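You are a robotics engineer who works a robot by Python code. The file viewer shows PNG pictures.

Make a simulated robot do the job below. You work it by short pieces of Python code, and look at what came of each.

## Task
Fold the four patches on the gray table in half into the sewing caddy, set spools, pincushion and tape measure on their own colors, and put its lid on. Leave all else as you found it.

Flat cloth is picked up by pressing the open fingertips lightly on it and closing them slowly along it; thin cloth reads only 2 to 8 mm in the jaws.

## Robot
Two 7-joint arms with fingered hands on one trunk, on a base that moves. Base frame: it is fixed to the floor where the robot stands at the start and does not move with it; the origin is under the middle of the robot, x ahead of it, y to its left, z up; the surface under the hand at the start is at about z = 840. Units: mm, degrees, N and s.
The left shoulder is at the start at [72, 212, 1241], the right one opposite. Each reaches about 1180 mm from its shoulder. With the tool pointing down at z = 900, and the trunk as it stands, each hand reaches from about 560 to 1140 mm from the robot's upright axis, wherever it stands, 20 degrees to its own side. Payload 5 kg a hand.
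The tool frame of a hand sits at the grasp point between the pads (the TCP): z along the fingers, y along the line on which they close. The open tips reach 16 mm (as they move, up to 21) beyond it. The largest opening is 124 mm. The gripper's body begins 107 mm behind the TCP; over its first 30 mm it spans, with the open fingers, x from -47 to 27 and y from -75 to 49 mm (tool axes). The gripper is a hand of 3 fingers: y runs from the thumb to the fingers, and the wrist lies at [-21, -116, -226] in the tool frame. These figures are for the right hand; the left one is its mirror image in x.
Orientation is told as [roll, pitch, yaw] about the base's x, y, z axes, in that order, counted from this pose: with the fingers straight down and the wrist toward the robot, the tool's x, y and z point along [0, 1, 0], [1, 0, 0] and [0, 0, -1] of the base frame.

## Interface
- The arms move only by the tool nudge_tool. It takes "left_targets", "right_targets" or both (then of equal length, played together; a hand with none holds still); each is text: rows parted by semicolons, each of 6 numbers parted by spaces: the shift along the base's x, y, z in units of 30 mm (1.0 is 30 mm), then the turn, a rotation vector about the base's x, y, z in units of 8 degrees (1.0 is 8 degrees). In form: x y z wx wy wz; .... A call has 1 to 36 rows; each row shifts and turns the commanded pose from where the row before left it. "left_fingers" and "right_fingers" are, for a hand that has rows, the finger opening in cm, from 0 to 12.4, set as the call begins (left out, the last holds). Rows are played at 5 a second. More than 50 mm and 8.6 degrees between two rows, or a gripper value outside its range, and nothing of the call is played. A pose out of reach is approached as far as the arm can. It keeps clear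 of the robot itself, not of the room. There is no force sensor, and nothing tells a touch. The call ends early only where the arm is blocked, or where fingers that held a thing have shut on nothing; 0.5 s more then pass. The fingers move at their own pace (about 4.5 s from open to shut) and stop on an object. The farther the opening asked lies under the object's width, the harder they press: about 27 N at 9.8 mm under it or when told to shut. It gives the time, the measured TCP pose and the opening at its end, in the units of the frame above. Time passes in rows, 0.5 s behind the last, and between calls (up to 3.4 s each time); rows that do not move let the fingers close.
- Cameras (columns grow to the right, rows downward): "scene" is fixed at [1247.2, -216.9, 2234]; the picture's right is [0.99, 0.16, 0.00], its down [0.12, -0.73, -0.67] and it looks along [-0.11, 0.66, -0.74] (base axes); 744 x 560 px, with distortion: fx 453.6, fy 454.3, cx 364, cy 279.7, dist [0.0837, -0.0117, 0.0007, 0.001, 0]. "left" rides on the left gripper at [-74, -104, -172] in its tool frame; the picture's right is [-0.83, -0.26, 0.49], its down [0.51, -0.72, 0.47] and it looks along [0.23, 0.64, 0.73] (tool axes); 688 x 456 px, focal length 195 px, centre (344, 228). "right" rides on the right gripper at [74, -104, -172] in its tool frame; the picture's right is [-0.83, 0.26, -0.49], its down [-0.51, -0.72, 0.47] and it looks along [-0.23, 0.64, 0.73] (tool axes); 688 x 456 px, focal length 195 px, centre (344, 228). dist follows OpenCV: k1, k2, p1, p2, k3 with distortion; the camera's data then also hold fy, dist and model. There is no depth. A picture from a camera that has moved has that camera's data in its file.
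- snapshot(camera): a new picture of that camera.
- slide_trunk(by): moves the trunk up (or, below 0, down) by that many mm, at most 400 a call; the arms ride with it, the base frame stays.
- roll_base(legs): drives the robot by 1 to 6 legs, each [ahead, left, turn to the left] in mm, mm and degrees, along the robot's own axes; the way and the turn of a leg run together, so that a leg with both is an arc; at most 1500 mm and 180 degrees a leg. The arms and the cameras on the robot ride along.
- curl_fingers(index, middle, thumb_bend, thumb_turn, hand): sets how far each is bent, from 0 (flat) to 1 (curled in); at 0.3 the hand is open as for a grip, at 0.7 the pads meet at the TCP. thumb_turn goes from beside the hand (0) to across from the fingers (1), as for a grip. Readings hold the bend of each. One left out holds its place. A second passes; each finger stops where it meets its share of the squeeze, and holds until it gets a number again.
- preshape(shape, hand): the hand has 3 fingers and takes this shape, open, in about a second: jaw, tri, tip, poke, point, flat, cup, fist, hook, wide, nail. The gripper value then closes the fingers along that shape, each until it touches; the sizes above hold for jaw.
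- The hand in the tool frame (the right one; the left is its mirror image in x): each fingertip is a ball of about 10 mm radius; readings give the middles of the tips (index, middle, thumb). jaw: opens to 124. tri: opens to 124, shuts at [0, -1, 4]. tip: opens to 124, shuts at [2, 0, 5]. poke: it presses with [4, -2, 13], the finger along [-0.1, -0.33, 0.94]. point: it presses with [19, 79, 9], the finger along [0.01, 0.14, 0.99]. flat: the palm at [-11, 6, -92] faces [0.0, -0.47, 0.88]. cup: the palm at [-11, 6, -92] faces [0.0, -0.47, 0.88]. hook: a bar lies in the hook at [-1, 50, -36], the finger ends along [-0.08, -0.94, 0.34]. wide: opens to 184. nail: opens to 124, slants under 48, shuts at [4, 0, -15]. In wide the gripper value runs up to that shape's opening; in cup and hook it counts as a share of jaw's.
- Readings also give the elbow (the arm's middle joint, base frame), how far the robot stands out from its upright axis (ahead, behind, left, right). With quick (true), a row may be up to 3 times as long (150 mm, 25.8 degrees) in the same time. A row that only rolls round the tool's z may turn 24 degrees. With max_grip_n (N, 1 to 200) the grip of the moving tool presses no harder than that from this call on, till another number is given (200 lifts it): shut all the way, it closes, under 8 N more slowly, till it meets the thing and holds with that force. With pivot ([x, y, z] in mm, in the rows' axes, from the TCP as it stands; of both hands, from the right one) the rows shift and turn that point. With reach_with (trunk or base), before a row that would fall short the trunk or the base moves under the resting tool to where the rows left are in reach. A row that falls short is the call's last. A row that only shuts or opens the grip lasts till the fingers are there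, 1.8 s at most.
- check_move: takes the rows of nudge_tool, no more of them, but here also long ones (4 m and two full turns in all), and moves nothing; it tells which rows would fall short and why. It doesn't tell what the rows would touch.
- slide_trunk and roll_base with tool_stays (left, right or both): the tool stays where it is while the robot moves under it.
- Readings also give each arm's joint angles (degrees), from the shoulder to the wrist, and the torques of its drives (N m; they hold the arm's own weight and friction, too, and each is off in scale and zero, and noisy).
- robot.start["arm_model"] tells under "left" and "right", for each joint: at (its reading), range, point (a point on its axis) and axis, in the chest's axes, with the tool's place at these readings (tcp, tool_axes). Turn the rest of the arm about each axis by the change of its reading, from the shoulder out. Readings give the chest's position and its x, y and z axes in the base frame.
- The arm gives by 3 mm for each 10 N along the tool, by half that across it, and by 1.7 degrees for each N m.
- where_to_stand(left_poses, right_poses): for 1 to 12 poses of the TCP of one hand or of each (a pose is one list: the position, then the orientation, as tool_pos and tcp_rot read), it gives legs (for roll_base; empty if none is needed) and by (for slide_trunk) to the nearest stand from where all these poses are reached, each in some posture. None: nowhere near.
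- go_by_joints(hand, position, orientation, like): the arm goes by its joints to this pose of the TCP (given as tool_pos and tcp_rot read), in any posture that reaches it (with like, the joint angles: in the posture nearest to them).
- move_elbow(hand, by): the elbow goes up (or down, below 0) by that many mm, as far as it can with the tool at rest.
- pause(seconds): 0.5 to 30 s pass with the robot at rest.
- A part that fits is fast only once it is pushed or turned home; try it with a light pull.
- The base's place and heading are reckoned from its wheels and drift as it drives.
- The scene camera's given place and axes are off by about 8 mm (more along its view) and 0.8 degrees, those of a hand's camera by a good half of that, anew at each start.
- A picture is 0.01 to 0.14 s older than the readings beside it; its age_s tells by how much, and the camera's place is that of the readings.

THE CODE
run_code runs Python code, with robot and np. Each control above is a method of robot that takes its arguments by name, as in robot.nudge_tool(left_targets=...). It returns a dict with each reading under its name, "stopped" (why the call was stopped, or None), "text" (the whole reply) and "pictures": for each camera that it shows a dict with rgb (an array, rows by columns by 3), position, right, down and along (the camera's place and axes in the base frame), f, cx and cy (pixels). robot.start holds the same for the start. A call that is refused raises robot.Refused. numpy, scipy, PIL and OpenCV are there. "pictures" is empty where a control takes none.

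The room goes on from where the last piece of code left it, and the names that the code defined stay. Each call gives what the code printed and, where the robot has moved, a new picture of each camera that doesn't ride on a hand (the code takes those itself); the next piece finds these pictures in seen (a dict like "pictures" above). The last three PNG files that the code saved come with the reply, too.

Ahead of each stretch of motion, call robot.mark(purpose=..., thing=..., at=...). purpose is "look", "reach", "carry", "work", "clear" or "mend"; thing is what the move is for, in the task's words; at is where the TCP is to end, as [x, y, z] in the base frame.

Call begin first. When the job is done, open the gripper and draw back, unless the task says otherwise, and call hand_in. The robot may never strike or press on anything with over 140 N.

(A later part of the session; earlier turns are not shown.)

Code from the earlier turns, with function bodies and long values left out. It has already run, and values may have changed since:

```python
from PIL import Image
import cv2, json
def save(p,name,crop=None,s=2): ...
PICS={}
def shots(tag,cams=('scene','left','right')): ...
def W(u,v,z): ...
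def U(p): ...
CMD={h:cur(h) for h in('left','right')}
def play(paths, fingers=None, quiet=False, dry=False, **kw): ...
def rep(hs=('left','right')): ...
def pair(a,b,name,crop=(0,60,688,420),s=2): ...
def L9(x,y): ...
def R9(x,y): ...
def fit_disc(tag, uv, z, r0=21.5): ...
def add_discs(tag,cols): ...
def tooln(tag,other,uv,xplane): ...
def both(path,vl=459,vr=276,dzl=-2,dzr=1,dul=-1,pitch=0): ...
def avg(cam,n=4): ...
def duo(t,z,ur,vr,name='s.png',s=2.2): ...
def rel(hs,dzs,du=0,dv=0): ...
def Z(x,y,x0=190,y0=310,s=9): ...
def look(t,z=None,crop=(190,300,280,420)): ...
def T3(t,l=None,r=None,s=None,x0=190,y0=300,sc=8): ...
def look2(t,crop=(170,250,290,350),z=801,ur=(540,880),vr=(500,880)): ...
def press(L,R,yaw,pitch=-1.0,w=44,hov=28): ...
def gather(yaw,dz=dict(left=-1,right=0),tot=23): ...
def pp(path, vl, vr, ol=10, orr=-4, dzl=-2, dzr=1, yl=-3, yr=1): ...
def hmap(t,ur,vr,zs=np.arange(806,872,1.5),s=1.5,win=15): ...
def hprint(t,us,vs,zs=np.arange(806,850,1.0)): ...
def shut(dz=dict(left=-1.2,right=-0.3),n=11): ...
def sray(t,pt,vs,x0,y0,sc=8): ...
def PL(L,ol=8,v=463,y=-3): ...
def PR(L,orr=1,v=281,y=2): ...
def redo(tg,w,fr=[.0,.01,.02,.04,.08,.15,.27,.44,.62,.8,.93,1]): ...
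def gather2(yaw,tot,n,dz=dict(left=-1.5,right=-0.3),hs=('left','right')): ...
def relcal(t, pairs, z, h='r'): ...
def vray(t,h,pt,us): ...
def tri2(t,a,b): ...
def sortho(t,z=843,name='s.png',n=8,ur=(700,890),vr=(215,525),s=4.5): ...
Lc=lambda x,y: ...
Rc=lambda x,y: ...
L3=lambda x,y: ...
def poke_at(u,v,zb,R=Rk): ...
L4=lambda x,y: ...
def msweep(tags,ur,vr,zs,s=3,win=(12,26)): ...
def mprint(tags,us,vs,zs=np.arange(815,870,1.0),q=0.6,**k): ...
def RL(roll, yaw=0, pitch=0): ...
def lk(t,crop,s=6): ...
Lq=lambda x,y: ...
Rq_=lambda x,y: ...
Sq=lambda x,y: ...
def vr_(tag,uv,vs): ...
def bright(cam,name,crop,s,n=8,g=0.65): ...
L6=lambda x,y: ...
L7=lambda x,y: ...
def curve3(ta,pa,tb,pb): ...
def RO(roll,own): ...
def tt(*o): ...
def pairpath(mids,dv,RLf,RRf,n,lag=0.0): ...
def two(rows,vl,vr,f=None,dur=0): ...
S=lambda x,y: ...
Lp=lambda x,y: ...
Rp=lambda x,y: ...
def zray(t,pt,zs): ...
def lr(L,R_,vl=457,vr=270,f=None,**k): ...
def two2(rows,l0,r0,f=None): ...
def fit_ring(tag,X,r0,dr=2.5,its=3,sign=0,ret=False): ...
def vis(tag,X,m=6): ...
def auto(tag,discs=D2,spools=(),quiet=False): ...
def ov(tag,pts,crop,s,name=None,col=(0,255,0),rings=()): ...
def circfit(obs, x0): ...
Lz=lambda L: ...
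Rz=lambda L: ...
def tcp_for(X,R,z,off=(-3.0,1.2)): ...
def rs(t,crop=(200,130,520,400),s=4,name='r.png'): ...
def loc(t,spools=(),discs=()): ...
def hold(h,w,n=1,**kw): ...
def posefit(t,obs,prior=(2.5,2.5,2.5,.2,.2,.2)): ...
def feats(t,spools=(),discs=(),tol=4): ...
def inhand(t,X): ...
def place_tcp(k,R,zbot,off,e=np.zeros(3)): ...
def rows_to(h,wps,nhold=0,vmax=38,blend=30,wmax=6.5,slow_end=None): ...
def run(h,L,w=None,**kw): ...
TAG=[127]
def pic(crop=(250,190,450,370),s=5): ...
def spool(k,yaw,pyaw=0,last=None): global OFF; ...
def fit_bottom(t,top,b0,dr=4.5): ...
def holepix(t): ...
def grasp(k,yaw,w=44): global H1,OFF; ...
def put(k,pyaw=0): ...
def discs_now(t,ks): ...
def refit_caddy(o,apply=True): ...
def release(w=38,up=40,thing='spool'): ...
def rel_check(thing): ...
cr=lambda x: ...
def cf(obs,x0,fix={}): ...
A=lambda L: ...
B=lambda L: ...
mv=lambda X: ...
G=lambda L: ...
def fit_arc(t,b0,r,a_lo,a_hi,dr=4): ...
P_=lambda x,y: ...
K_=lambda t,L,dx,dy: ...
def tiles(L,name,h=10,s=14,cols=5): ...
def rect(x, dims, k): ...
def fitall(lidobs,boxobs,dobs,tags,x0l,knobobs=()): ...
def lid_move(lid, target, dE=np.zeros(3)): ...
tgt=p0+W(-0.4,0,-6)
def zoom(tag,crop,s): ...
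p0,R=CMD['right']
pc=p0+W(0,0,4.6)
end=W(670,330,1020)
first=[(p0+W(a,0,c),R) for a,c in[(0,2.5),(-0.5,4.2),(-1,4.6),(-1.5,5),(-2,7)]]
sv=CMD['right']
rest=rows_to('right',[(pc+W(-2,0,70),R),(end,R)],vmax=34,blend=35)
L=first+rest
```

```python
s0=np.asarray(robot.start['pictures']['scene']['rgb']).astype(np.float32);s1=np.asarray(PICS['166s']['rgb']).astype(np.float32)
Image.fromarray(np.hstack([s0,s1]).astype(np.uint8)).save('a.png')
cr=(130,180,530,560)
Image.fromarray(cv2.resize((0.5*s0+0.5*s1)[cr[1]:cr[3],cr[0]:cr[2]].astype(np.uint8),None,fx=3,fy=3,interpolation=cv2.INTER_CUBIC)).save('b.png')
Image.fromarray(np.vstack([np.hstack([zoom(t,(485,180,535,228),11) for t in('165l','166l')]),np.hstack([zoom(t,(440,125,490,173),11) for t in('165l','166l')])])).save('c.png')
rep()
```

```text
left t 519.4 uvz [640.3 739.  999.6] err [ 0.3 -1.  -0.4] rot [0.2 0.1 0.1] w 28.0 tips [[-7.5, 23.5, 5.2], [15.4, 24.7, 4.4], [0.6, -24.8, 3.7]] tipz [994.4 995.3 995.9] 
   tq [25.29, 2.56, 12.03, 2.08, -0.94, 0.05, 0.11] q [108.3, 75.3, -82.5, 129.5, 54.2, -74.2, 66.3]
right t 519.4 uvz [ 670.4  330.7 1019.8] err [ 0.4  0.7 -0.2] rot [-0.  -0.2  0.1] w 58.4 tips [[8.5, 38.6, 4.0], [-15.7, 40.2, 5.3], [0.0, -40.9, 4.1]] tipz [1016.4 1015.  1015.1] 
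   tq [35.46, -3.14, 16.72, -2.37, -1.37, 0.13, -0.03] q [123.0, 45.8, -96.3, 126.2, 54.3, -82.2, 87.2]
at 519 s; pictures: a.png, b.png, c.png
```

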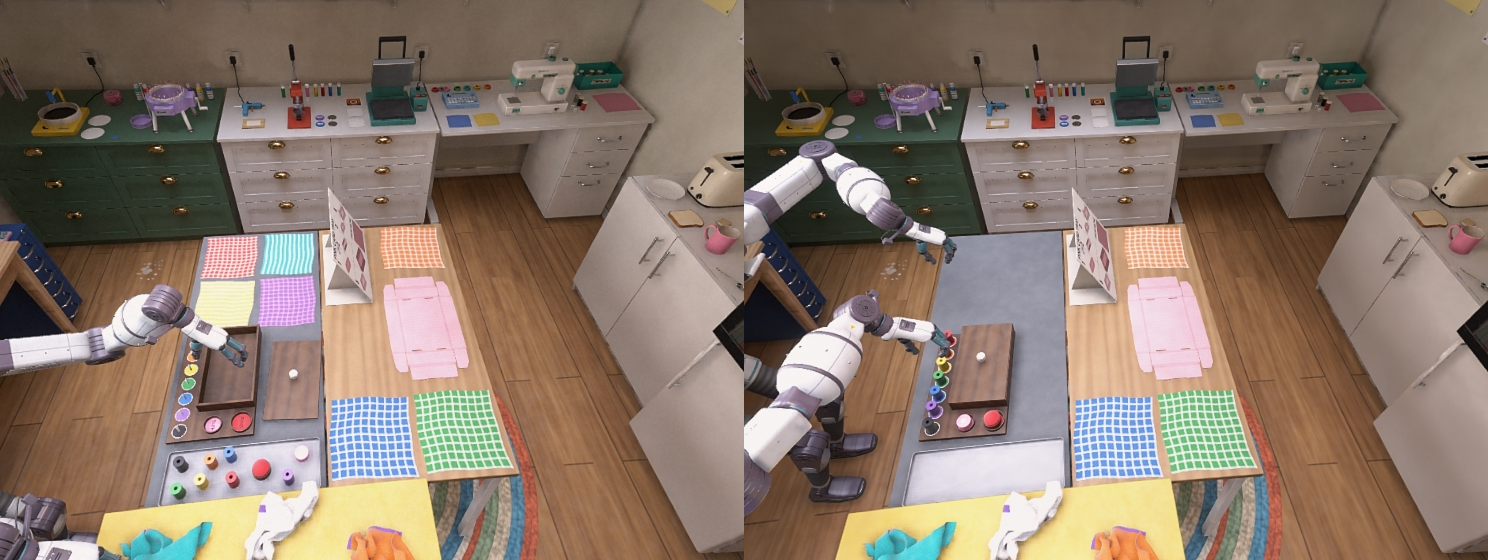

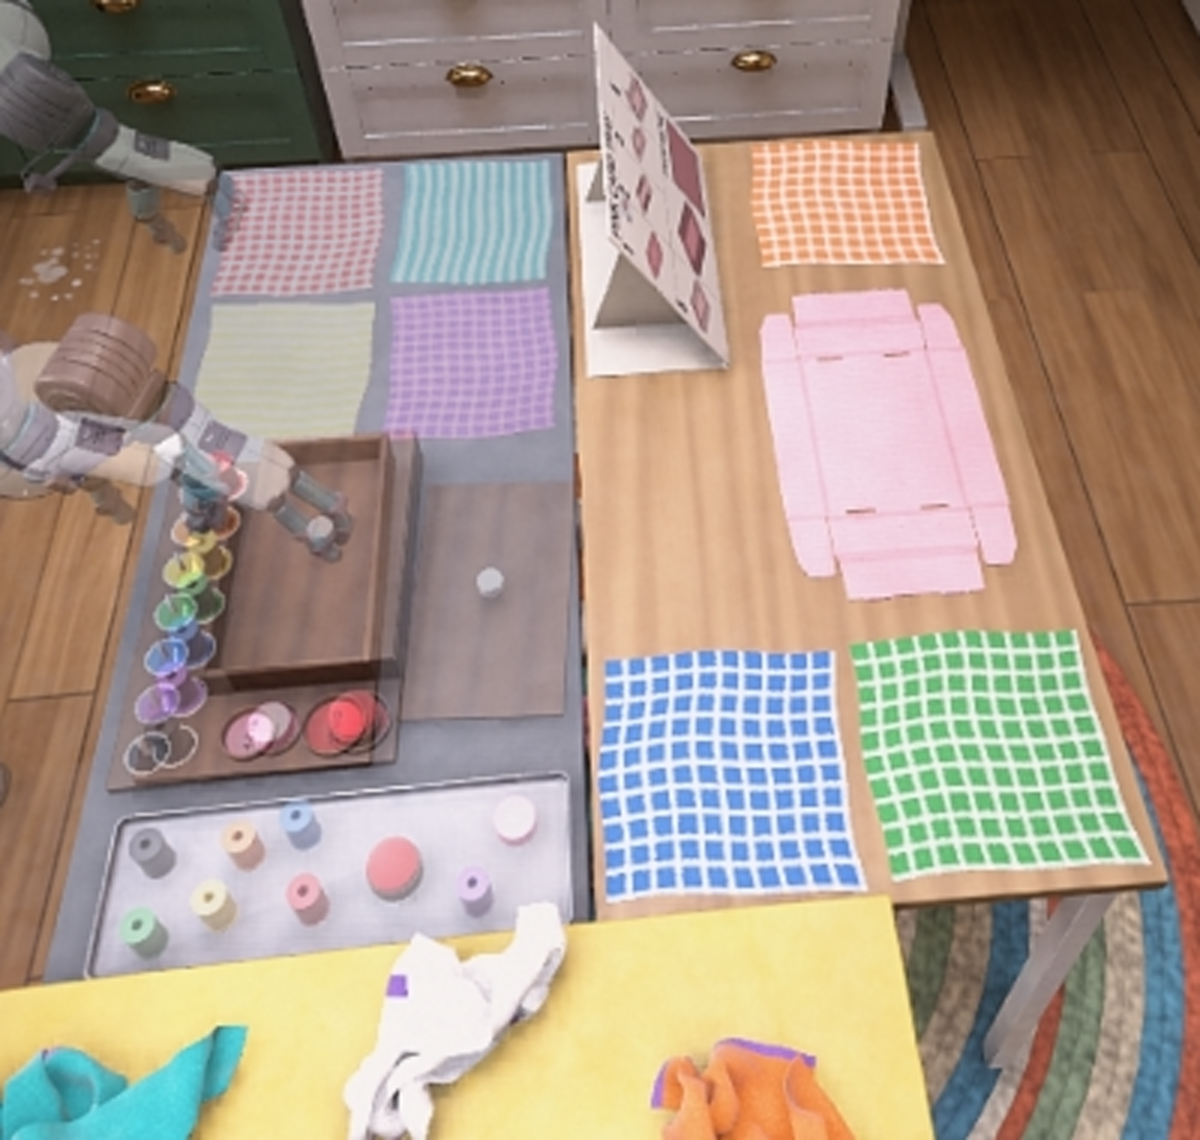

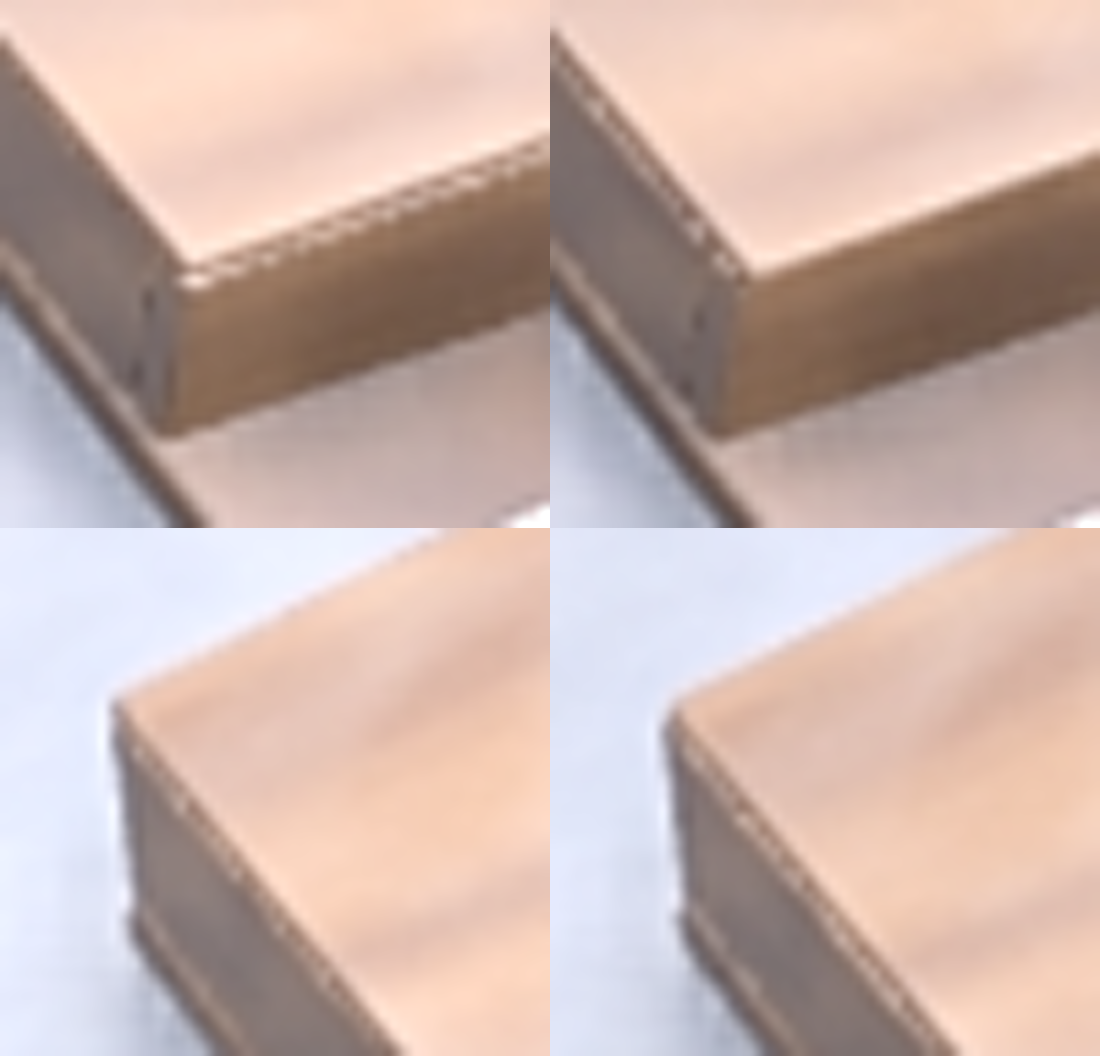

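Request:
hand_in()

```text
Handed in.
```

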